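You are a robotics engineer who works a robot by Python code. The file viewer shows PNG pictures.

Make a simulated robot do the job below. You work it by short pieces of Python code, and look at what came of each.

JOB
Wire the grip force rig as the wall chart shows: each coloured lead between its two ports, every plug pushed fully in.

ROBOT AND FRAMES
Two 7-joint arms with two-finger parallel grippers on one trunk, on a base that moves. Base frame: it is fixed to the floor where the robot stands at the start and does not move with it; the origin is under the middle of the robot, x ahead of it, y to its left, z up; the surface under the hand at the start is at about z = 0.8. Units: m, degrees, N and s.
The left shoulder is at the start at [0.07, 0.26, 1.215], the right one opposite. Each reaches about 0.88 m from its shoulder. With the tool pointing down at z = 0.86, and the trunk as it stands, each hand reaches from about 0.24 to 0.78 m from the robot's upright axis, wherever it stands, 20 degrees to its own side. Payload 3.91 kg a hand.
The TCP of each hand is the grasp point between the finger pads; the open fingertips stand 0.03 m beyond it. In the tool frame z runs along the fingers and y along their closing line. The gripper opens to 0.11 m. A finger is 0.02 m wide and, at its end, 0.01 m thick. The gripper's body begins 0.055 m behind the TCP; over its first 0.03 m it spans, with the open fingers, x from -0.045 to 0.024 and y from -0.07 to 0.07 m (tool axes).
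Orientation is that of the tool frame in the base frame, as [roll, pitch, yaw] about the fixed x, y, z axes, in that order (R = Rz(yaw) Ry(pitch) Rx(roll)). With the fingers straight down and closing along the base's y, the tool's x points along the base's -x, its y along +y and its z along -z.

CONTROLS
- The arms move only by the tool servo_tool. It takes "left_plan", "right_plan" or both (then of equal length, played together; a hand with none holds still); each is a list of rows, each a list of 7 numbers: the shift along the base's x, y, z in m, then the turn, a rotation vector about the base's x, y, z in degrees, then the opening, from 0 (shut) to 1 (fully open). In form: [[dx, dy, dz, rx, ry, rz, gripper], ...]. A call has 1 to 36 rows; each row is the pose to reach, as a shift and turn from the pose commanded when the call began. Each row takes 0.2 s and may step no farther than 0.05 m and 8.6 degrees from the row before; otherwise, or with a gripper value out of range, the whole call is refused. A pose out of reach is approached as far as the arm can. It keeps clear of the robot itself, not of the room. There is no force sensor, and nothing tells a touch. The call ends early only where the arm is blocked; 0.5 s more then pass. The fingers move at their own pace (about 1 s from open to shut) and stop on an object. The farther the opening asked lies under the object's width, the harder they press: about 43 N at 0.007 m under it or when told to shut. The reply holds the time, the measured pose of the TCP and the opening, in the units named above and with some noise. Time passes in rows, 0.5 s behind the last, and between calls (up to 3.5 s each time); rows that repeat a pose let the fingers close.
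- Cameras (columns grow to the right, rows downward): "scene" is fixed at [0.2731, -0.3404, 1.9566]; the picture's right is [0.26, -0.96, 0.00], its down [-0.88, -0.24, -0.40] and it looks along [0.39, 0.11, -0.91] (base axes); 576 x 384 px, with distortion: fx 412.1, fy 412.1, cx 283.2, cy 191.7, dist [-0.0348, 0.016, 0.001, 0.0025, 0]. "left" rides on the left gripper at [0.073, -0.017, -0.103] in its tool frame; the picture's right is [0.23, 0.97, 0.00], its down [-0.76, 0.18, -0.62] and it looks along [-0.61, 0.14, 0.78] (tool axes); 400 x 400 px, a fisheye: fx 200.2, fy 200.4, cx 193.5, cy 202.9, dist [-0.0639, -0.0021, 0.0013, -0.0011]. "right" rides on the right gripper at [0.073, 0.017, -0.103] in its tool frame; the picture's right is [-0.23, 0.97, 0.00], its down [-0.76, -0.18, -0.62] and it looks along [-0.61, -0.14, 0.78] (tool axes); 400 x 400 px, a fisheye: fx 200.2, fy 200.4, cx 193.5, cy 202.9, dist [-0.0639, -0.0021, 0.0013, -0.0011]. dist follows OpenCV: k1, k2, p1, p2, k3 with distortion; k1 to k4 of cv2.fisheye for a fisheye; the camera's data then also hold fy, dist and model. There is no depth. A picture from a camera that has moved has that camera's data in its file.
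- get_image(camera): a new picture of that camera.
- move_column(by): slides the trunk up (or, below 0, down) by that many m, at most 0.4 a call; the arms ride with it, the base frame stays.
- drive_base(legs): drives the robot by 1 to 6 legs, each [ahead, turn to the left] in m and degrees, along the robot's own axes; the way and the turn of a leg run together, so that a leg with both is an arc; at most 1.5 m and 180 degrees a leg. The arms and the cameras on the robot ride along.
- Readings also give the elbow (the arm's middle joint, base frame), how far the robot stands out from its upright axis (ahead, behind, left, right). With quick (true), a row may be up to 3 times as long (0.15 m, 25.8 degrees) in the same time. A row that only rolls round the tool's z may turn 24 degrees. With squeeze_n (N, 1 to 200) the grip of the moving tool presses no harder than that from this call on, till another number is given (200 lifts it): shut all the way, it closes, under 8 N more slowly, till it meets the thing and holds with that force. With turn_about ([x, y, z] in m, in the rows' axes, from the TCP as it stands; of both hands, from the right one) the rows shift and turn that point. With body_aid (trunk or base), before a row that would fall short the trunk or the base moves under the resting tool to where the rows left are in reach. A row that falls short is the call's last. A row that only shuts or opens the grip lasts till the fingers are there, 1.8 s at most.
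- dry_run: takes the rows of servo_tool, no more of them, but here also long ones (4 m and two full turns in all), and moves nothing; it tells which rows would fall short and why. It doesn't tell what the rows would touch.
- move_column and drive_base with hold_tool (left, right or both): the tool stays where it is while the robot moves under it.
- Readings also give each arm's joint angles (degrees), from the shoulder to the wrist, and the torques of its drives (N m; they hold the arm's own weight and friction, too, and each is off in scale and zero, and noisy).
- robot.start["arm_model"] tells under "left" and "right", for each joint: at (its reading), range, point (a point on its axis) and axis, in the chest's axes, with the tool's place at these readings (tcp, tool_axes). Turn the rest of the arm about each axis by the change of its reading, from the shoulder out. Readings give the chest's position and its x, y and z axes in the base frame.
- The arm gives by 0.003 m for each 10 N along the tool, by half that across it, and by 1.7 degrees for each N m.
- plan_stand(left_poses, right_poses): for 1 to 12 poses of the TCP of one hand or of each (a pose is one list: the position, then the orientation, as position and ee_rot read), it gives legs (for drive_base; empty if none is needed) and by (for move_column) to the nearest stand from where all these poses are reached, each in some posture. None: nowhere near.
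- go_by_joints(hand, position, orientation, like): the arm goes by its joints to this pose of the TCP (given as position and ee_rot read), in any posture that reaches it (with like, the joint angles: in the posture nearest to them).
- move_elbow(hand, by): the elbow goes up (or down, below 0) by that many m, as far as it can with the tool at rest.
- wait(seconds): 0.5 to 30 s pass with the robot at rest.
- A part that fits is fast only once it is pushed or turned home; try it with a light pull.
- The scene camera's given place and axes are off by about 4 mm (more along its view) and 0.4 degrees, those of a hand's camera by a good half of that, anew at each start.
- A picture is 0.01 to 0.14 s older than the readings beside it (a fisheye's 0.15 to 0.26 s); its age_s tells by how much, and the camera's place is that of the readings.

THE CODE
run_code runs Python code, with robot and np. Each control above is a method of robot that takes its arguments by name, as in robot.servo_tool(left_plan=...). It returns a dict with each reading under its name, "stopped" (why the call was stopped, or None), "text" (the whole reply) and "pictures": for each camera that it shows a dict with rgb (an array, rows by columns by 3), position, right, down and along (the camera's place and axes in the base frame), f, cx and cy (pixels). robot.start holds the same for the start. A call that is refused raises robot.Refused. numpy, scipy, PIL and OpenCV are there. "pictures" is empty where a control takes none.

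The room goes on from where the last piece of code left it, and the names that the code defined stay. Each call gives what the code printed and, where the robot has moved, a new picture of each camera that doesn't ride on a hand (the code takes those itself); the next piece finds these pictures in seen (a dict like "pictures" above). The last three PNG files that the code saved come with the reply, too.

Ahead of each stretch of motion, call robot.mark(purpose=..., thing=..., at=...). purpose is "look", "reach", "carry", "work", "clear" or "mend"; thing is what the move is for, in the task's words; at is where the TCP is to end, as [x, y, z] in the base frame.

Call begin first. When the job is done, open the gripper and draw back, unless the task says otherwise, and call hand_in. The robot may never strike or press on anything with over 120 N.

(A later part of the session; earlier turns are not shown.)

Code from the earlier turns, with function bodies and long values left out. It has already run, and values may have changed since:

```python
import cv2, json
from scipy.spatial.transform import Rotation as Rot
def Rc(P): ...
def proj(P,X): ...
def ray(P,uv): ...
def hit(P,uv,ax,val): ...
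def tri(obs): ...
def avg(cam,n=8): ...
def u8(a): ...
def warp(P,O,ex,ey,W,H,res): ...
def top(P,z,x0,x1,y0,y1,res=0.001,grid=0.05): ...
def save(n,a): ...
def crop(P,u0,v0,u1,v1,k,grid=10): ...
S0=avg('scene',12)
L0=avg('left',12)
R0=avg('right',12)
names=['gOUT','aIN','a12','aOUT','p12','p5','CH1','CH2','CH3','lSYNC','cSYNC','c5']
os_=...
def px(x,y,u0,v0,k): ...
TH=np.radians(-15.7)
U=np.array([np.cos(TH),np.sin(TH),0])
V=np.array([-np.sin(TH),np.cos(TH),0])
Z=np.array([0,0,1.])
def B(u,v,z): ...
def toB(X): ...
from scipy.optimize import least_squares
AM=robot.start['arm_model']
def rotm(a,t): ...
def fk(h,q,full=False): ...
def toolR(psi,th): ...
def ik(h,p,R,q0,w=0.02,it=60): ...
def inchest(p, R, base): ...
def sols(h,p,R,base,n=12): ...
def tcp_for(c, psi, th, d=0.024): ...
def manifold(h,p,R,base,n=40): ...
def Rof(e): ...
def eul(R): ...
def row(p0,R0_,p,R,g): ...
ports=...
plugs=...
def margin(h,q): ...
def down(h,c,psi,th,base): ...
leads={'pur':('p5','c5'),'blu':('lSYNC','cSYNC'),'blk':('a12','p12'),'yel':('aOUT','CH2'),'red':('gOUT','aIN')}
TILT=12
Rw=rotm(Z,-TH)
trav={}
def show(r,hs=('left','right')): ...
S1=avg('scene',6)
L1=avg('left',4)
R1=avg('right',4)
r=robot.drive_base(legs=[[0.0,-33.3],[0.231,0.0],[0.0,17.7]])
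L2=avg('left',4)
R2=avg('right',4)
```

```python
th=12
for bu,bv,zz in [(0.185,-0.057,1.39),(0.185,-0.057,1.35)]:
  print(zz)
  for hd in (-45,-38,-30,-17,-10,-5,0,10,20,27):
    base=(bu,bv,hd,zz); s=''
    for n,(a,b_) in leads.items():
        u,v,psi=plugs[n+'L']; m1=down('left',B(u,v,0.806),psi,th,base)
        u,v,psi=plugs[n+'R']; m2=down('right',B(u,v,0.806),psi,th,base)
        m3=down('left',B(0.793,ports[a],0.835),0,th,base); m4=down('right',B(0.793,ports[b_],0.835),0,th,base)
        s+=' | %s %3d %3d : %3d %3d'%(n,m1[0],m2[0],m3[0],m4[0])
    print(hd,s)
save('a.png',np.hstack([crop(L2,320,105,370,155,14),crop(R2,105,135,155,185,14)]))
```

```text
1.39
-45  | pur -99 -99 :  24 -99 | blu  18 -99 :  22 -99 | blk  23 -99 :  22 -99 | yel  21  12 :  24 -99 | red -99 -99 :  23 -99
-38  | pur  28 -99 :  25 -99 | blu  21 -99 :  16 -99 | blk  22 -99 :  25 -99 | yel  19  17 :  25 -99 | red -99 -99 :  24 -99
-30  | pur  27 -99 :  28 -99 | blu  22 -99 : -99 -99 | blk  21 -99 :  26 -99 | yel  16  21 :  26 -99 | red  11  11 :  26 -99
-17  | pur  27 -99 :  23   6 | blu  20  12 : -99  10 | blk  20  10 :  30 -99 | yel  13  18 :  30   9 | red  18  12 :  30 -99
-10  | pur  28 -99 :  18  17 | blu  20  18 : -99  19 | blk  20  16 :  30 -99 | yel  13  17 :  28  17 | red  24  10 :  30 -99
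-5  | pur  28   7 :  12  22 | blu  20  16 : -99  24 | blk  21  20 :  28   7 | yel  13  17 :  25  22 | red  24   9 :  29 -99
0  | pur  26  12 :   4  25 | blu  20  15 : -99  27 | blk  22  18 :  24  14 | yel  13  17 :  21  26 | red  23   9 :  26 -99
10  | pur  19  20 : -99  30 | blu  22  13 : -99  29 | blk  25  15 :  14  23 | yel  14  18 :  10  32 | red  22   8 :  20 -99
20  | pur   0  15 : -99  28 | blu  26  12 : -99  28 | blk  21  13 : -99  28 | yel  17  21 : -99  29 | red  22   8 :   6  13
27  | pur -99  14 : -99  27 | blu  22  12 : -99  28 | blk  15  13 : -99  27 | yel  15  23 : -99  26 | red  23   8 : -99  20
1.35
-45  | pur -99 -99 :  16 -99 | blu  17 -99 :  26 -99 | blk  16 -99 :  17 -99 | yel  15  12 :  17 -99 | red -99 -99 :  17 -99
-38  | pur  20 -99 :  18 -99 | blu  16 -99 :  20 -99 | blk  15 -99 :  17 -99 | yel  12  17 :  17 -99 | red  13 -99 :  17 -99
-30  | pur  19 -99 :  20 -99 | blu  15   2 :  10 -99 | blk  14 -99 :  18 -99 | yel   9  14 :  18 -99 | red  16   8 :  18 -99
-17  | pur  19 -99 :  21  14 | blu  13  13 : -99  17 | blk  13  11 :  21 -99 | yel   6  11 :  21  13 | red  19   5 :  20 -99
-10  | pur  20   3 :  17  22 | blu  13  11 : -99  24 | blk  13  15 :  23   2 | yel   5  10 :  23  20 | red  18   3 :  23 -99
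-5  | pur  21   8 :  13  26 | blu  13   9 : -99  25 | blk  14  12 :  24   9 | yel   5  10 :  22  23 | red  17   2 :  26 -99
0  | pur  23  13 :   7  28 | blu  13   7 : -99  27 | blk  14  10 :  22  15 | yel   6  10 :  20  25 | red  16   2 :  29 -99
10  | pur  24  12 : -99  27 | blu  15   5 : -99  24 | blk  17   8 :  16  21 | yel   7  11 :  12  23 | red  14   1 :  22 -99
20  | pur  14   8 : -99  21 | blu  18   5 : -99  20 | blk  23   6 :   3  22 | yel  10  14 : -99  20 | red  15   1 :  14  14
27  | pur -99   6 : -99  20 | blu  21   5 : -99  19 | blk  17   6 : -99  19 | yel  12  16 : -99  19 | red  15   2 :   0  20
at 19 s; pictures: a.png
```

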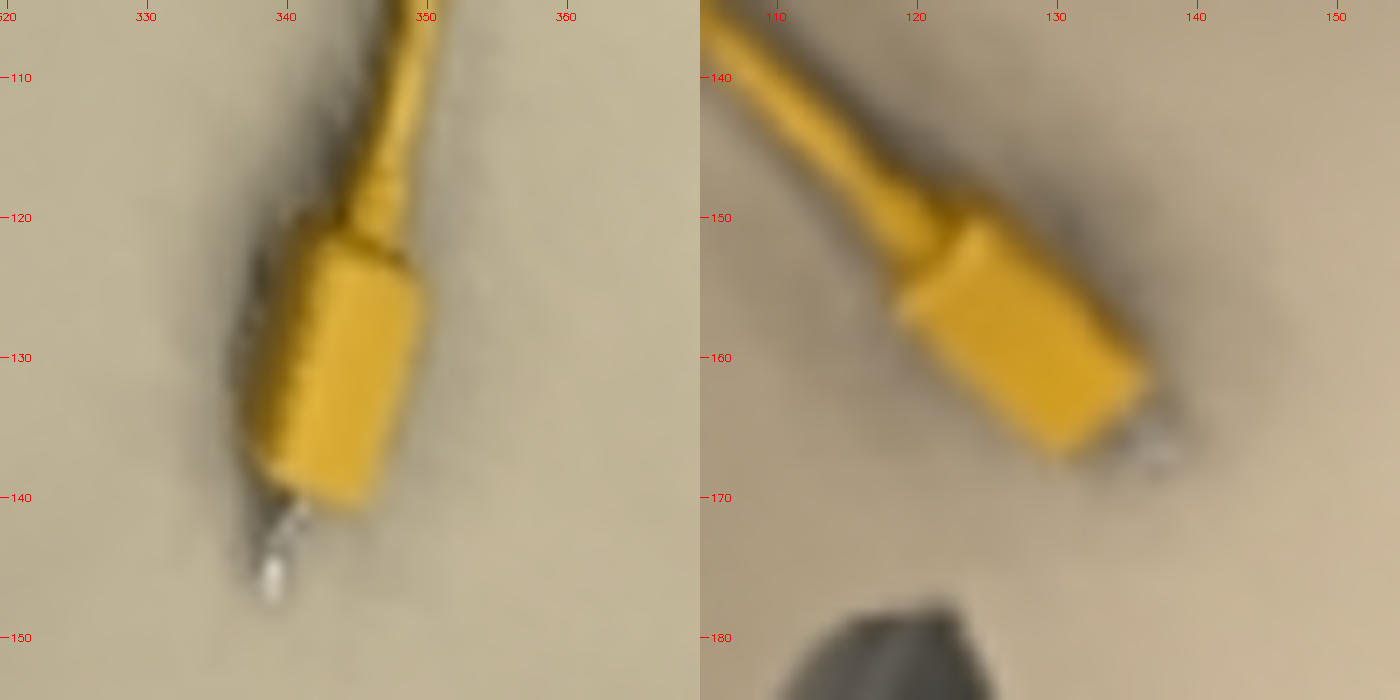

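```python
robot.mark(purpose='reach',thing='purple lead',at=list(B(0.66,0.28,0.98)))
r=robot.drive_base(legs=[[0.0,14.8]]); show(r)
L3=avg('left',4); R3=avg('right',4)
save('a.png',np.hstack([crop(L3,0,0,400,400,2,0),crop(R3,0,0,400,400,2,0)]))
print(toB(r['chest position']))
last=r
```

```text
left uvz [0.6515 0.2779 0.9811] rot [-159.5, 11.5, -104.4] w 0.1101 q [0.9, 15.5, -3.1, 120.6, 7.2, -101.8, 91.0]
right uvz [ 0.6557 -0.2329  0.9698] rot [154.7, 10.9, 66.3] w 0.1099 q [25.8, 20.1, -59.1, 111.1, 18.5, -105.4, 131.3]
t 20.9 base [0.1582, -0.1061, -18.7] chest [0.1604, -0.106, 1.3907]
[ 0.1830994  -0.05864101  1.3907    ]
at 21 s; pictures: scene, a.png
```

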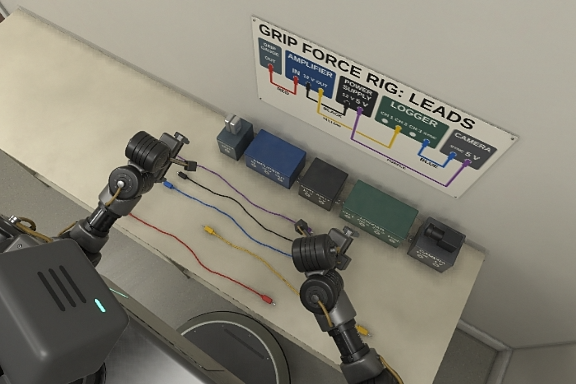

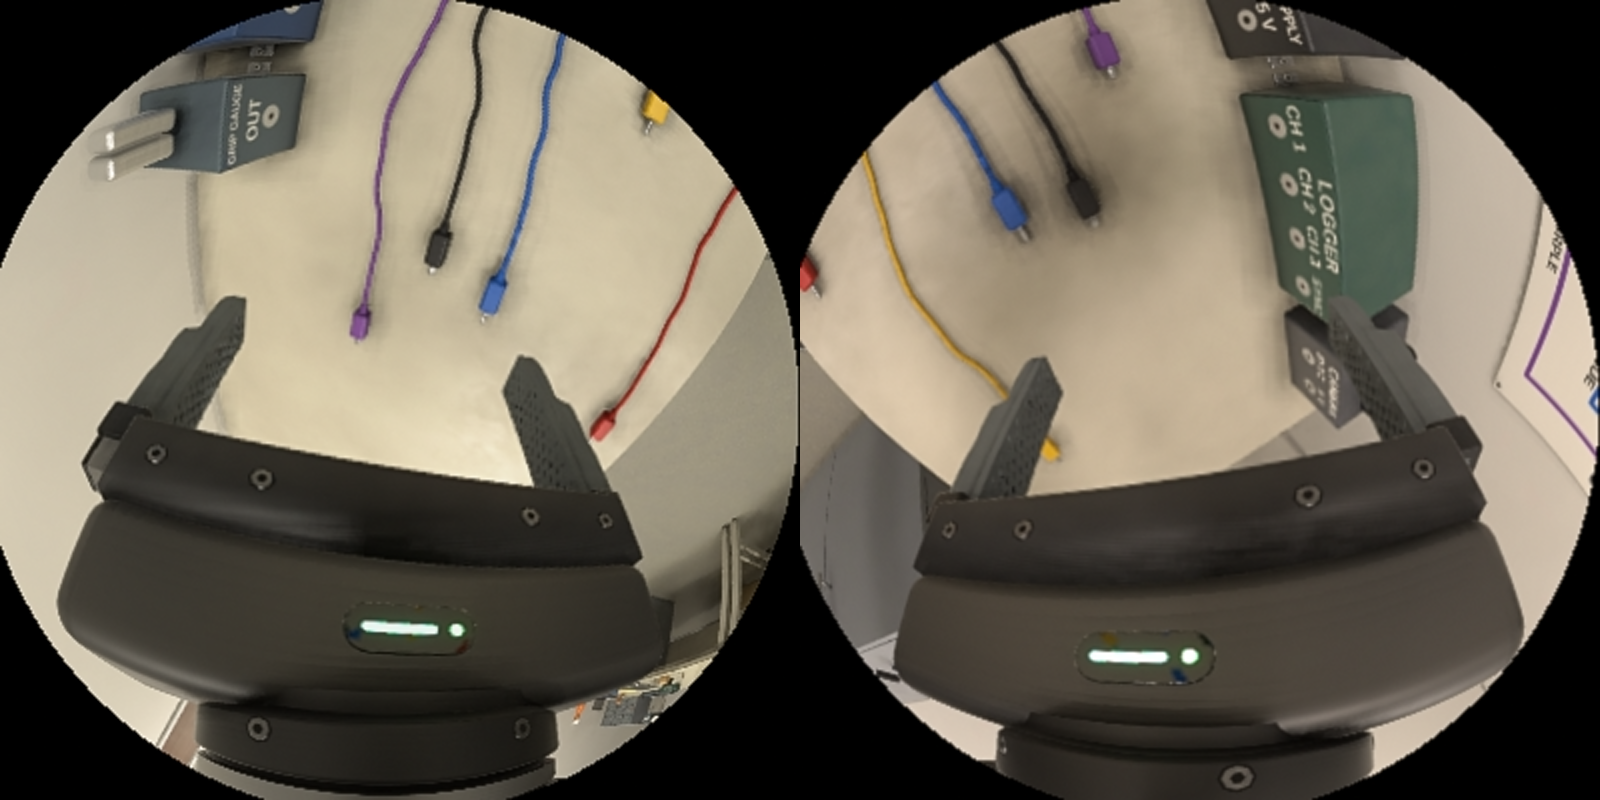

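```python
allv={'gOUT':0.219,'aIN':0.123,'a12':0.076,'aOUT':0.029,'p12':-0.066,'p5':-0.113,'CH1':-0.199,'CH2':-0.246,'CH3':-0.293,'lSYNC':-0.341,'cSYNC':-0.428,'c5':-0.476}
PORT={n:B(0.806,v,0.835) for n,v in allv.items()}
def patch(P,c,half=0.016,res=0.0002):
    n=int(2*half/res)+1
    return warp(P,c+half*V+half*Z,-V,-Z,n,n,res)
shots={'L0':L0,'R0':R0,'L1':L1,'R1':R1,'L2':L2,'R2':R2,'L3':L3,'R3':R3}
rows=[]
for k,P in shots.items():
    rows.append(np.hstack([patch(P,PORT[n],0.016,0.00028) for n in allv]))
save('a.png',np.vstack(rows))
save('b.png',np.hstack([crop(R3,125,0,175,50,14),crop(L3,155,135,205,185,14)]))
save('c.png',np.hstack([crop(L1,0,0,400,400,2,0),crop(R1,0,0,400,400,2,0)]))
```

```text
at 21 s; pictures: a.png, b.png, c.png
```

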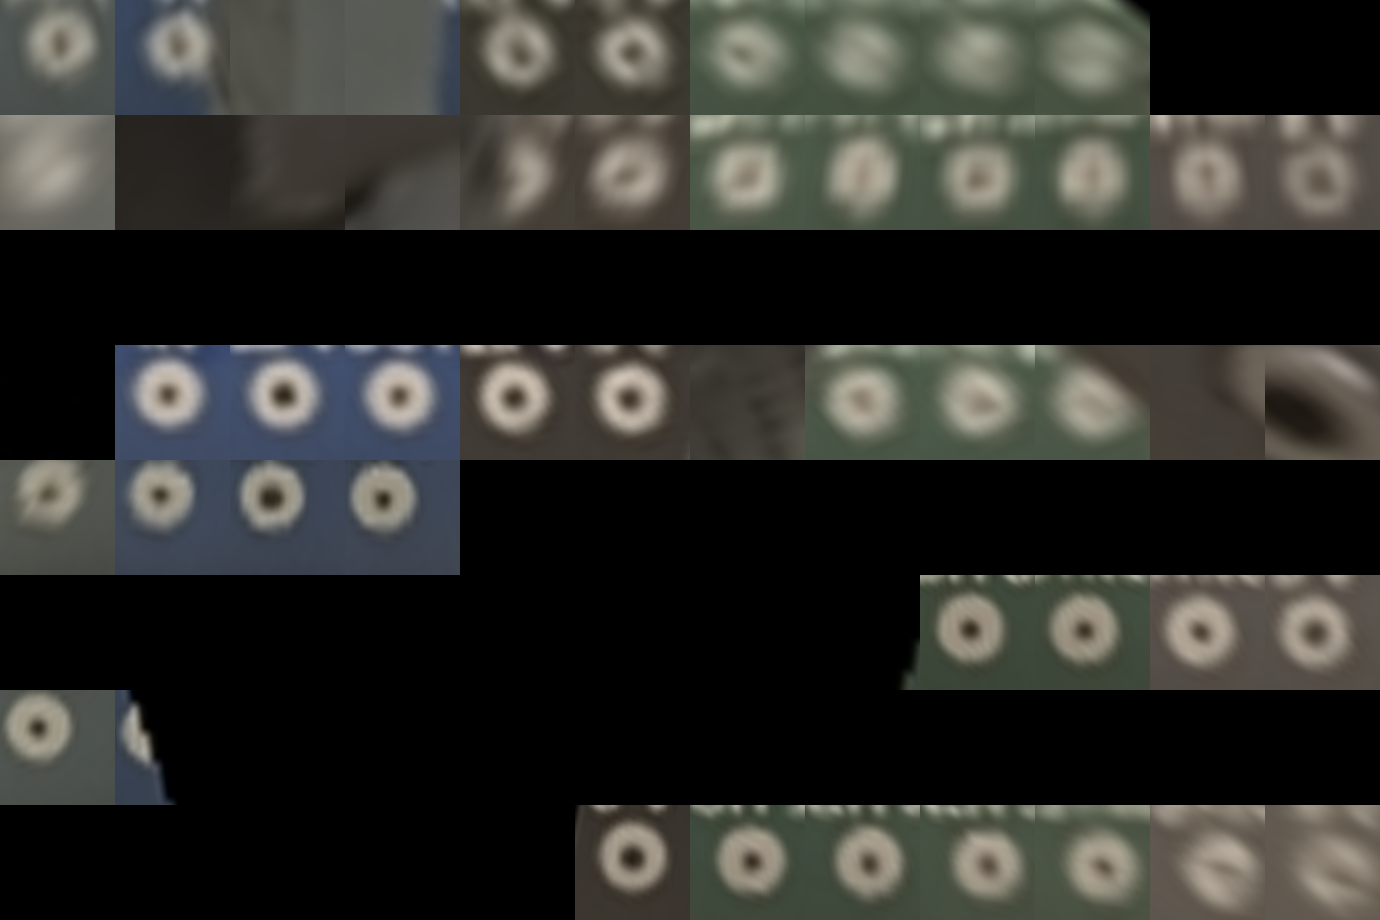

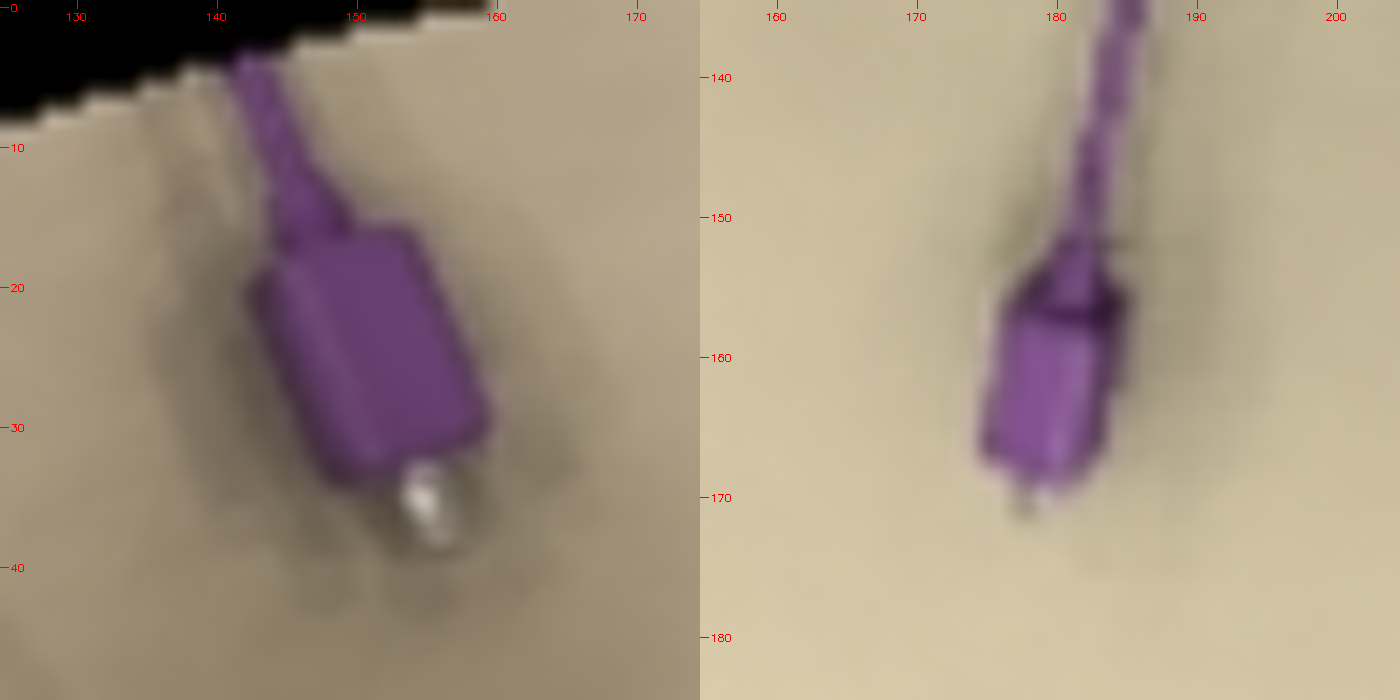

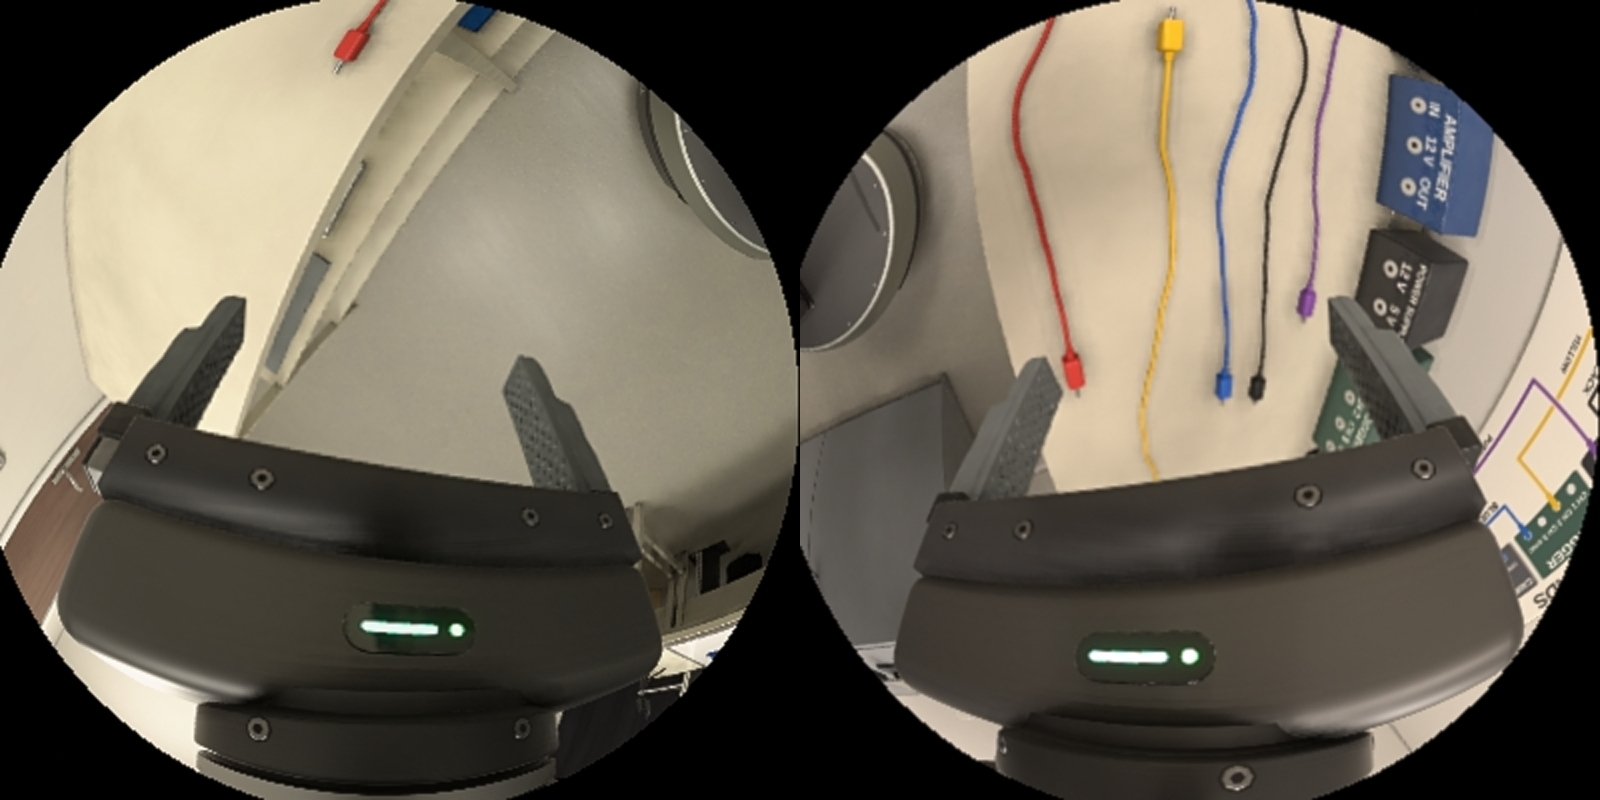

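```python
from scipy.special import erf
from scipy.spatial import ConvexHull
def rays(P,uv):
    d=P['dist']; x=(uv[:,0]-P['cx'])/P['f']; y=(uv[:,1]-P['cy'])/P['fy']
    if P['model']=='fisheye':
        td=np.hypot(x,y); th=td.copy()
        for _ in range(20): th=td/(1+d[0]*th**2+d[1]*th**4+d[2]*th**6+d[3]*th**8)
        k=np.sin(th)/np.maximum(td,1e-12); c=np.stack([x*k,y*k,np.cos(th)],1)
    else:
        K=np.array([[P['f'],0,P['cx']],[0,P['fy'],P['cy']],[0,0,1]])
        p=cv2.undistortPoints(uv.reshape(-1,1,2).astype(float),K,np.array(d,float))[:,0]
        c=np.c_[p,np.ones(len(p))]; c/=np.linalg.norm(c,axis=1)[:,None]
    return c@np.linalg.inv(Rc(P)).T
def sdpoly(poly,uv):
    h=ConvexHull(poly); return (uv@h.equations[:,:2].T+h.equations[:,2]).max(1)
ang=np.linspace(0,2*np.pi,40,endpoint=False)
def circ(c,r): return c+r*(np.cos(ang)[:,None]*V+np.sin(ang)[:,None]*Z)
def soft(sd,s): return 0.5*(1-erf(sd/(s*1.414)))
def fitring(P,c0,maskf=None,search=0.007,rout=None):
    g=P['rgb'].mean(2)
    # coarse search
    n=patch(P,c0,0.011+search,0.0004).astype(np.float32).mean(2)
    yy,xx=np.mgrid[-27:28,-27:28]*0.0004; rr=np.hypot(xx,yy)
    T=((rr<0.009)&(rr>0.0028)).astype(np.float32)
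    m=cv2.matchTemplate(n,T,cv2.TM_CCOEFF_NORMED); i,j=np.unravel_index(m.argmax(),m.shape)
    hh=0.011+search
    c=c0+(hh-(j+27)*0.0004)*V+(hh-(i+27)*0.0004)*Z
    for it in range(2):
        big=proj(P,circ(c,0.0115)); lo=np.floor(big.min(0)-2).astype(int); hi=np.ceil(big.max(0)+2).astype(int)
        uu,vv=np.meshgrid(np.arange(max(lo[0],0),min(hi[0]+1,g.shape[1])),np.arange(max(lo[1],0),min(hi[1]+1,g.shape[0]))); uv=np.c_[uu.ravel(),vv.ravel()].astype(float)
        k=sdpoly(big,uv)<0.5
        if maskf is not None: k&=maskf(uv)
        uv=uv[k]; I=g[uv[:,1].astype(int),uv[:,0].astype(int)]
        def res(x):
            cc=c+x[0]*1e-3*V+x[1]*1e-3*Z
            a=soft(sdpoly(proj(P,circ(cc,(x[2] if rout is None else rout)*1e-3)),uv),x[4]); b=soft(sdpoly(proj(P,circ(cc,x[3]*1e-3)),uv),x[4])
            A=np.c_[1-a,a-b,b]; w=np.linalg.lstsq(np.vstack([A,[[0,0,1.]]]),np.r_[I,25],rcond=None)[0]
            return np.r_[A@w-I,(x[2]-9)*3,(x[3]-2.8)*3,(x[4]-0.7)*10]
        s=least_squares(res,[0,0,9,2.8,0.7],loss='soft_l1',f_scale=6,diff_step=None,x_scale=1,bounds=([-9,-9,6,1,0.3],[9,9,11,5,2]))
        c=c+s.x[0]*1e-3*V+s.x[1]*1e-3*Z
    return proj(P,c),s.x[2:],np.sqrt(np.mean(s.fun**2)),m.max()
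vis={'L0':['gOUT','p12','p5','CH1'],'R0':['p5','CH1','CH2','CH3','lSYNC','cSYNC','c5'],'R1':['aIN','a12','aOUT','p12','p5','CH2','CH3'],'L2':['gOUT','aIN','a12','aOUT'],'R2':['CH3','lSYNC','cSYNC','c5'],'L3':['gOUT'],'R3':['p5','CH1','CH2','CH3','lSYNC']}
OBS=[]
for k,ns in vis.items():
    for n in ns:
        uv,x,e,sc=fitring(shots[k],PORT[n]); print(k,n,uv.round(2),x.round(2),round(e,1),round(sc,2)); OBS.append((k,n,uv,0.25 if k not in('L0','R0') else 0.3))
```

```text
L0 gOUT [143.82 209.52] [8.74 1.31 0.67] 5.3 0.86
L0 p12 [ 54.83 169.51] [8.74 2.69 0.63] 8.6 0.84
L0 p5 [ 43.52 163.96] [8.52 2.12 0.6 ] 6.2 0.86
L0 CH1 [ 25.64 154.9 ] [8.08 1.   0.61] 5.4 0.81
R0 p5 [273.31 214.21] [8.93 1.   0.81] 5.5 0.82
R0 CH1 [244.85 213.38] [9.11 1.21 0.52] 5.7 0.84
R0 CH2 [227.95 213.16] [7.99 1.   1.04] 7.0 0.79
R0 CH3 [210.32 212.37] [9.29 1.   0.62] 4.7 0.85
R0 lSYNC [192.26 211.9 ] [8.45 1.   0.96] 6.4 0.79
R0 cSYNC [159.17 210.62] [8.52 1.   0.84] 4.3 0.83
R0 c5 [141.88 209.67] [9.83 2.04 0.62] 5.7 0.81
R1 aIN [308.76  52.16] [9.23 2.1  0.55] 5.5 0.9
R1 a12 [306.82  72.15] [9.21 3.05 0.58] 6.3 0.86
R1 aOUT [303.74  92.89] [9.21 1.96 0.64] 4.5 0.9
R1 p12 [294.86 133.99] [9.17 2.95 0.69] 6.2 0.88
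R1 p5 [289.57 152.99] [9.27 3.05 0.53] 6.0 0.88
R1 CH2 [274.52 198.34] [9.23 1.   0.59] 5.2 0.85
R1 CH3 [269.59 211.28] [9.  1.  0.7] 7.6 0.82
L2 gOUT [178.56 160.59] [8.86 1.93 0.67] 6.5 0.85
L2 aIN [171.99  99.87] [8.76 2.17 0.62] 6.2 0.9
L2 a12 [168.89  67.76] [8.92 3.38 0.5 ] 7.6 0.87
L2 aOUT [166.09  36.61] [8.98 2.4  0.43] 5.7 0.91
R2 CH3 [248.4   16.06] [9.31 2.46 0.48] 4.1 0.91
R2 lSYNC [261.21  41.37] [9.28 2.51 0.53] 5.1 0.9
R2 cSYNC [277.7   85.73] [9.34 2.18 0.58] 4.2 0.89
R2 c5 [283.57 107.01] [9.26 3.54 0.53] 5.7 0.83
L3 gOUT [134.98  57.56] [8.97 2.42 0.45] 3.7 0.92
R3 p5 [223.06   9.57] [9.25 3.28 0.6 ] 4.8 0.89
R3 CH1 [238.18  62.56] [9.27 2.37 0.59] 5.6 0.9
R3 CH2 [244.08  91.85] [9.23 2.41 0.62] 5.8 0.89
R3 CH3 [248.16 118.82] [9.15 2.1  0.7 ] 5.7 0.88
R3 lSYNC [251.   142.66] [9.14 1.43 0.73] 4.4 0.87
at 21 s; pictures: none, as the robot has not moved
```

```python
def boxpts(Lx,W,H,b=0.0012):
    pts=[]
    for sx in(-1,1):
        for sy in(-1,1):
            for sz in(-1,1):
                for k in range(3):
                    d=np.array([Lx/2-b,W/2-b,H/2-b]); d[k]+=b
                    pts.append(d*np.array([sx,sy,sz]))
    return np.array(pts)
def plugR(psi,pitch=0,roll=0):
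    return rotm(Z,TH+np.radians(psi))@rotm([0,1,0],np.radians(-pitch))@rotm([1,0,0],np.radians(roll))
DIM=[0.026,0.015,0.015]
def colscore(P,col,uv):
    I=P['rgb'][uv[:,1].astype(int),uv[:,0].astype(int)].astype(float); R_,G_,B_=I.T; S=I.sum(1)+20
    if col=='pur': return (R_+B_-2*G_)/S
    if col=='blu': return (B_-R_)/S
    if col=='red': return (R_-G_)/S
    if col=='yel': return (R_+G_-2*B_)/S
    if col=='blk': return -S/400
def boot(dim): # strain relief cone
    a=np.linspace(0,2*np.pi,12,endpoint=False)
    return np.vstack([np.c_[np.full(12,-dim[0]/2),0.004*np.cos(a),0.004*np.sin(a)],np.c_[np.full(12,-dim[0]/2-0.010),0.0024*np.cos(a),0.0024*np.sin(a)]])
def pinpts(dim,l=0.011,r=0.0025):
    a=np.linspace(0,2*np.pi,12,endpoint=False)
    return np.vstack([np.c_[np.full(12,dim[0]/2),r*np.cos(a),r*np.sin(a)],np.c_[np.full(12,dim[0]/2+l),r*np.cos(a),r*np.sin(a)]])
def plugpix(P,col,c,R,dim,mar=3.5,maskf=None):
    poly=proj(P,c+boxpts(*dim)@R.T); lo=np.floor(poly.min(0)-mar-1).astype(int); hi=np.ceil(poly.max(0)+mar+1).astype(int)
    H_,W_=P['rgb'].shape[:2]
    uu,vv=np.meshgrid(np.arange(max(lo[0],0),min(hi[0]+1,W_)),np.arange(max(lo[1],0),min(hi[1]+1,H_))); uv=np.c_[uu.ravel(),vv.ravel()].astype(float)
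    sd=sdpoly(poly,uv); k=np.abs(sd)<mar
    k&=~((sdpoly(proj(P,c+boot(dim)@R.T),uv)<1.5)&(sd>-1.5))
    if maskf is not None: k&=maskf(uv)
    uv=uv[k]; sd=sd[k]; s=colscore(P,col,uv)
    fi=np.median(s[sd<-1.2]); fo=np.median(s[sd>1.5])
    return uv,np.clip((s-fo)/(fi-fo),0,1)
def plugres(P,uv,a,c,R,dim): return soft(sdpoly(proj(P,c+boxpts(*dim)@R.T),uv),0.75)-a
def findplug(P,col,c,rad=14):
    p=proj(P,c); 
    for it in range(3):
        uu,vv=np.meshgrid(np.arange(-rad,rad+1)+int(p[0]),np.arange(-rad,rad+1)+int(p[1])); uv=np.c_[uu.ravel(),vv.ravel()].astype(float)
        uv=uv[(uv[:,0]>=0)&(uv[:,1]>=0)&(uv[:,0]<P['rgb'].shape[1])&(uv[:,1]<P['rgb'].shape[0])]
        s=colscore(P,col,uv); m=s>(np.median(s)+np.percentile(s,96))/2
        M=np.zeros(P['rgb'].shape[:2],np.uint8); M[uv[m,1].astype(int),uv[m,0].astype(int)]=1
        D=cv2.distanceTransform(M,cv2.DIST_L2,3); ii,jj=np.nonzero(D>=0.7*D.max()); p=np.array([jj.mean(),ii.mean()])
    return hit(P,p,2,c[2])
def fitplug(P,col,c,psi,dim=None,freedim=False,maskf=None,find=True):
    dim=list(DIM if dim is None else dim)
    if find: c=findplug(P,col,c)
    for it in range(3):
        uv,a=plugpix(P,col,c,plugR(psi),dim,maskf=maskf)
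        def res(x):
            d=[dim[0]+x[3]*1e-3,dim[1]+x[4]*1e-3,dim[2]+x[4]*1e-3] if freedim else dim
            return np.r_[plugres(P,uv,a,c+1e-3*(x[0]*U+x[1]*V),plugR(psi+x[2]),d),x[3]*0.01,x[4]*0.01]
        s=least_squares(res,np.zeros(5),loss='soft_l1',f_scale=0.2); x=s.x
        c=c+1e-3*(x[0]*U+x[1]*V); psi+=x[2]
        if freedim: dim=[dim[0]+x[3]*1e-3,dim[1]+x[4]*1e-3,dim[2]+x[4]*1e-3]
    return c,psi,dim,np.sqrt(np.mean(s.fun**2))
def overlay(P,items,cen,half=25,k=8):
    u0=int(np.clip(cen[0]-half,0,P['rgb'].shape[1]-2*half)); v0=int(np.clip(cen[1]-half,0,P['rgb'].shape[0]-2*half))
    im=crop(P,u0,v0,u0+2*half,v0+2*half,k,10 if k>7 else 0)
    for pts,colr in items:
        p=proj(P,pts); p=p[ConvexHull(p).vertices]; q=((p-[u0,v0]+.5)*k*16).astype(np.int32)
        cv2.polylines(im,[q],True,colr,1,cv2.LINE_AA,4)
    return im
pv={'R1':['yelL','redR','bluR','blkR','purR'],'L1':['redL'],'L2':['yelL'],'R2':['yelR'],'L3':['purL','blkL','bluL'],'R3':['purR','blkR','bluR'],'L0':['redL','yelL','bluL','blkL','purL','redR'],'R0':['yelR','redR','blkR']}
PL={n:B(u,v,0.807) for n,(u,v,p) in plugs.items()}
ims=[];PF=[]
for k,ns in pv.items():
    for n in ns:
        c,psi,dim,e=fitplug(shots[k],n[:3],PL[n],plugs[n][2],freedim=True)
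        print(k,n,toB(c).round(4),round(psi,1),(np.array(dim)*1e3).round(1),round(e,2)); PF.append((k,n,c,psi))
        ims.append(overlay(shots[k],[(c+boxpts(*dim)@plugR(psi).T,(0,255,0)),(c+pinpts(dim)@plugR(psi).T,(0,255,255))],proj(shots[k],c),20,6))
while len(ims)%6: ims.append(ims[0]*0)
save('a.png',np.vstack([np.hstack(ims[i:i+6]) for i in range(0,len(ims),6)]))
```

```text
R1 yelL [0.5703 0.1311 0.807 ] 88.0 [25.8 12.7 12.7] 0.07
R1 redR [ 0.489 -0.118  0.807] -89.8 [25.2 12.3 12.3] 0.05
R1 bluR [ 0.6286 -0.1849  0.807 ] -88.6 [25.5 11.2 11.2] 0.05
R1 blkR [ 0.6704 -0.2034  0.807 ] -90.4 [26.4 12.4 12.4] 0.06
R1 purR [ 0.7182 -0.11    0.807 ] -90.6 [25.4 11.8 11.8] 0.04
L1 redL [0.4883 0.3986 0.807 ] 89.9 [25.2 12.2 12.2] 0.04
L2 yelL [0.5761 0.1356 0.807 ] 87.0 [25.7 12.8 12.8] 0.07
R2 yelR [ 0.5499 -0.3779  0.807 ] -91.8 [25.7 12.9 12.9] 0.07
L3 purL [0.7262 0.4019 0.807 ] 89.7 [25. 12. 12.] 0.05
L3 blkL [0.6788 0.307  0.807 ] 90.0 [27.2 13.5 13.5] 0.09
L3 bluL [0.6302 0.3276 0.807 ] 91.0 [24.  13.3 13.3] 0.06
R3 purR [ 0.7203 -0.1136  0.807 ] -90.4 [25.9 12.5 12.5] 0.05
R3 blkR [ 0.6737 -0.207   0.807 ] -90.7 [26.2 15.  15. ] 0.14
R3 bluR [ 0.6298 -0.1888  0.807 ] -88.4 [25.6 13.6 13.6] 0.06
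L0 redL [0.4935 0.3888 0.807 ] 90.9 [24.6 12.5 12.5] 0.04
L0 yelL [0.5739 0.1308 0.807 ] 87.7 [26.1 13.2 13.2] 0.06
L0 bluL [0.6288 0.3202 0.807 ] 90.2 [26.2 11.7 11.7] 0.04
L0 blkL [0.6764 0.3009 0.807 ] 91.1 [26.3 12.9 12.9] 0.06
L0 purL [0.724  0.3953 0.807 ] 89.4 [24.9 11.7 11.7] 0.04
L0 redR [ 0.4926 -0.1164  0.807 ] -90.1 [25.2 12.5 12.5] 0.03
R0 yelR [ 0.5499 -0.3816  0.807 ] -92.2 [26.8 13.1 13.1] 0.07
R0 redR [ 0.4891 -0.1201  0.807 ] -87.8 [25.5 12.6 12.6] 0.04
R0 blkR [ 0.6715 -0.2108  0.807 ] -89.6 [23.9 12.6 12.6] 0.07
at 21 s; pictures: a.png
```

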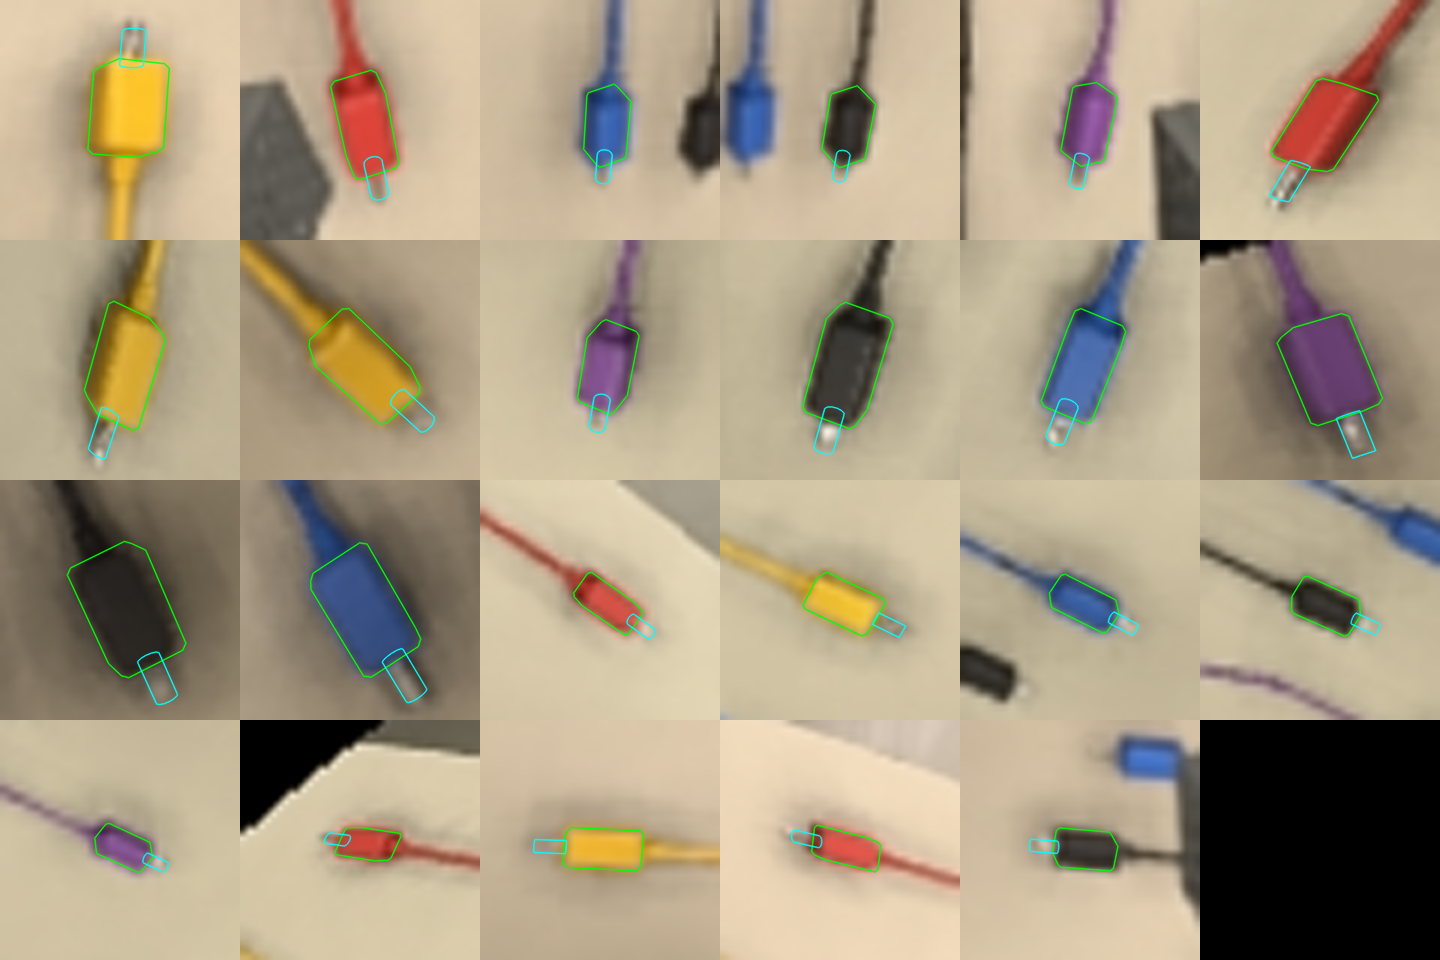

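```python
DIM=[0.026,0.013,0.013]
for k,n,c,psi in PF: OBS.append((k,n,proj(shots[k],c),0.6 if n[:3]=='blk' else 0.35))
shots['S0']=S1
for n in PL:
    try:
        if n in('redR',): pass
        c,psi,dim,e=fitplug(S1,n[:3],PL[n],plugs[n][2]); OBS.append(('S0',n,proj(S1,c),0.3)); print(n,toB(c).round(4),round(psi,1),round(e,2))
    except Exception as ex: print(n,ex)
for n in names: OBS.append(('S0',n,np.array(os_[n]),0.5))
def corr(P,d,e=np.zeros(6)):
    # d: mount error in camera axes (m, rad); e: shot error in base axes
    Q=dict(P); R=Rc(P).T
    R2=Rot.from_rotvec(e[3:]).as_matrix()@R@Rot.from_rotvec(d[3:]).as_matrix()
    Q['position']=P['position']+R@d[:3]+e[:3]; Q['right'],Q['down'],Q['along']=R2.T
    return Q
def bundle(OBS,verbose=True):
    ks=sorted({o[0] for o in OBS}); pn=list(allv); ln=sorted({o[1] for o in OBS if o[1] not in allv})
    def unpack(x):
        d={c:x[6*i:6*i+6]*np.r_[[1e-3]*3,[np.pi/180]*3] for i,c in enumerate('LRS')}; o=18
        e={k:x[o+6*i:o+6*i+6]*np.r_[[1e-3]*3,[np.pi/180]*3] for i,k in enumerate(ks)}; o+=6*len(ks)
        u0,sl,zp,zl=x[o:o+4]; o+=4
        X={n:B(0.806+u0*1e-3+sl*1e-3*allv[n],allv[n]+x[o+i]*1e-3,0.835+zp*1e-3) for i,n in enumerate(pn)}; o+=len(pn)
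        X.update({n:B(toB(PL[n])[0]+x[o+2*i]*1e-3,toB(PL[n])[1]+x[o+2*i+1]*1e-3,0.807+zl*1e-3) for i,n in enumerate(ln)})
        return d,e,X
    N=18+6*len(ks)+4+len(pn)+2*len(ln)
    pri=np.r_[[2.2]*3,[.22]*3,[2.2]*3,[.22]*3,[4,4,8],[.4]*3,np.tile([.9]*3+[.08]*3,len(ks)),[50]*(4+len(pn)+2*len(ln))]
    def res(x):
        d,e,X=unpack(x); Q={k:corr(shots[k],d[k[0]],e[k]) for k in ks}
        r=[]
        for k in ks:
            oo=[o for o in OBS if o[0]==k]
            r.append(((proj(Q[k],np.array([X[o[1]] for o in oo]))-np.array([o[2] for o in oo]))/np.array([o[3] for o in oo])[:,None]).ravel())
        return np.r_[np.concatenate(r),x/pri]
    s=least_squares(res,np.zeros(N),loss='soft_l1',f_scale=2)
    d,e,X=unpack(s.x); sd=np.sqrt(np.diag(np.linalg.inv(s.jac.T@s.jac)))
    if verbose:
        for i,c in enumerate('LRS'): print(c,s.x[6*i:6*i+6].round(2),sd[6*i:6*i+6].round(2))
        o=18+6*len(ks); print('u0,slope,zport,zplug',s.x[o:o+4].round(2),sd[o:o+4].round(2),'rms',np.sqrt(np.mean(s.fun[:-N]**2)).round(2))
    return d,e,X,s
D,E,X,s=bundle(OBS)
for k in E: print(k,(E[k][:3]*1e3).round(1),np.degrees(E[k][3:]).round(2))
for n in X: print(n,toB(X[n]).round(4))
```

```text
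purL [0.7255 0.4011 0.807 ] 90.0 0.04
purR [ 0.7233 -0.1116  0.807 ] -88.1 0.04
blkL [0.6775 0.306  0.807 ] 89.8 0.11
blkR [ 0.6756 -0.2083  0.807 ] -91.6 0.14
bluL [0.629  0.3252 0.807 ] 92.0 0.04
bluR [ 0.6324 -0.1879  0.807 ] -91.1 0.04
yelL [0.5737 0.1319 0.807 ] 88.6 0.06
yelR [ 0.5524 -0.3807  0.807 ] -93.4 0.07
redL [0.4917 0.393  0.807 ] 91.2 0.04
redR [ 0.4918 -0.1197  0.807 ] -89.2 0.05
L [ 2.35 -0.64 -4.41  0.02  0.14 -0.1 ] [1.16 1.36 1.59 0.15 0.12 0.11]
R [ 0.17 -1.51 -0.09 -0.25  0.08  0.01] [1.03 1.35 1.28 0.12 0.11 0.11]
S [-0.11 -0.78  2.47 -0.16 -0.04  0.05] [3.23 3.48 2.26 0.18 0.16 0.12]
u0,slope,zport,zplug [-0.5   4.03  2.58 -2.25] [1.02 1.92 2.07 2.06] rms 0.37
L0 [0.3 0.4 0.5] [ 0.02 -0.03  0.  ]
L1 [-0.  -0.5  0. ] [-0.02  0.   -0.01]
L2 [ 0.4 -0.7 -0.1] [-0.02 -0.02 -0.01]
L3 [-0.3  0.3 -0.2] [0.   0.01 0.03]
R0 [ 0.   0.3 -0.1] [ 0.   -0.02  0.02]
R1 [-0.2  0.2  0.1] [ 0.01 -0.01 -0.05]
R2 [-0.3 -1.2 -0.4] [-0.01  0.01 -0.02]
R3 [0.1 1.1 0. ] [0.01 0.   0.06]
S0 [ 0.  0. -0.] [ 0.    0.01 -0.  ]
gOUT [0.8064 0.2214 0.8376]
aIN [0.806  0.1237 0.8376]
a12 [0.8058 0.0767 0.8376]
aOUT [0.8056 0.0297 0.8376]
p12 [ 0.8052 -0.0652  0.8376]
p5 [ 0.805  -0.1122  0.8376]
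CH1 [ 0.8047 -0.1983  0.8376]
CH2 [ 0.8045 -0.2454  0.8376]
CH3 [ 0.8043 -0.2924  0.8376]
lSYNC [ 0.8041 -0.3395  0.8376]
cSYNC [ 0.8038 -0.4255  0.8376]
c5 [ 0.8036 -0.4726  0.8376]
blkL [0.6757 0.3049 0.8048]
blkR [ 0.6739 -0.2077  0.8048]
bluL [0.6269 0.3248 0.8048]
bluR [ 0.6304 -0.188   0.8048]
purL [0.7236 0.4005 0.8048]
purR [ 0.7213 -0.1123  0.8048]
redL [0.4897 0.3934 0.8048]
redR [ 0.4897 -0.1192  0.8048]
yelL [0.5717 0.1318 0.8048]
yelR [ 0.5503 -0.3805  0.8048]
at 21 s; pictures: none, as the robot has not moved
```

```python
def toolcam(P,h,d=None):
    # camera expressed in tool frame (nominal), optionally with mount correction
    Q=dict(P); Q.update(CAMT[h]); return corr(Q,d) if d is not None else Q
CAMT={}
for h,P in (('left',L3),('right',R3)):
    Rt=Rof(last[h+'_ee_rot']); p=np.array(last[h+'_position'])
    CAMT[h]={'position':Rt.T@(P['position']-p),'right':Rt.T@P['right'],'down':Rt.T@P['down'],'along':Rt.T@P['along']}
    print(h,CAMT[h])
def drawlines(P,lines,u0,v0,u1,v1,k):
    im=crop(P,u0,v0,u1,v1,k)
    for pts,c in lines:
        pts=np.array(pts,float); pp=np.vstack([np.linspace(a,b,12) for a,b in zip(pts[:-1],pts[1:])])
        q=((proj(P,pp)-[u0,v0]+.5)*k*16).astype(np.int32); cv2.polylines(im,[q],False,c,1,cv2.LINE_AA,4)
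    return im
def fingerlines(w):
    L=[]
    for s in (-1,1):
        y=s*w/2
        L.append(([[0.01,y,-0.03],[0.01,y,0.03],[-0.01,y,0.03],[-0.01,y,-0.03]],(0,255,0)))
        L.append(([[0.01,y,0.03],[0.01,y+s*0.01,0.03],[0.01,y+s*0.01,0.0]],(0,255,255)))
    return L
QL=toolcam(L3,'left',D['L']); QR=toolcam(R3,'right',D['R']); QR2=toolcam(R2,'right',D['R'])
save('a.png',np.vstack([np.hstack([drawlines(QL,fingerlines(0.11),65,135,135,205,10),drawlines(QL,fingerlines(0.11),235,165,305,235,10)]),np.hstack([drawlines(QR,fingerlines(0.11),75,165,145,235,10),drawlines(QR2,fingerlines(0.11),250,135,320,205,10)])]))
```

```text
left {'position': array([ 0.07289364, -0.01643894, -0.10207477]), 'right': array([2.27601117e-01, 9.73753365e-01, 4.94633633e-04]), 'down': array([-0.76167701,  0.17829454, -0.62300075]), 'along': array([-0.60678696,  0.14143298,  0.78228805])}
right {'position': array([ 0.07336635,  0.01645179, -0.10201866]), 'right': array([-0.23029523,  0.97309254, -0.00145995]), 'down': array([-0.76119985, -0.18109205, -0.62263241]), 'along': array([-0.60609553, -0.14229218,  0.78251794])}
at 21 s; pictures: a.png
```

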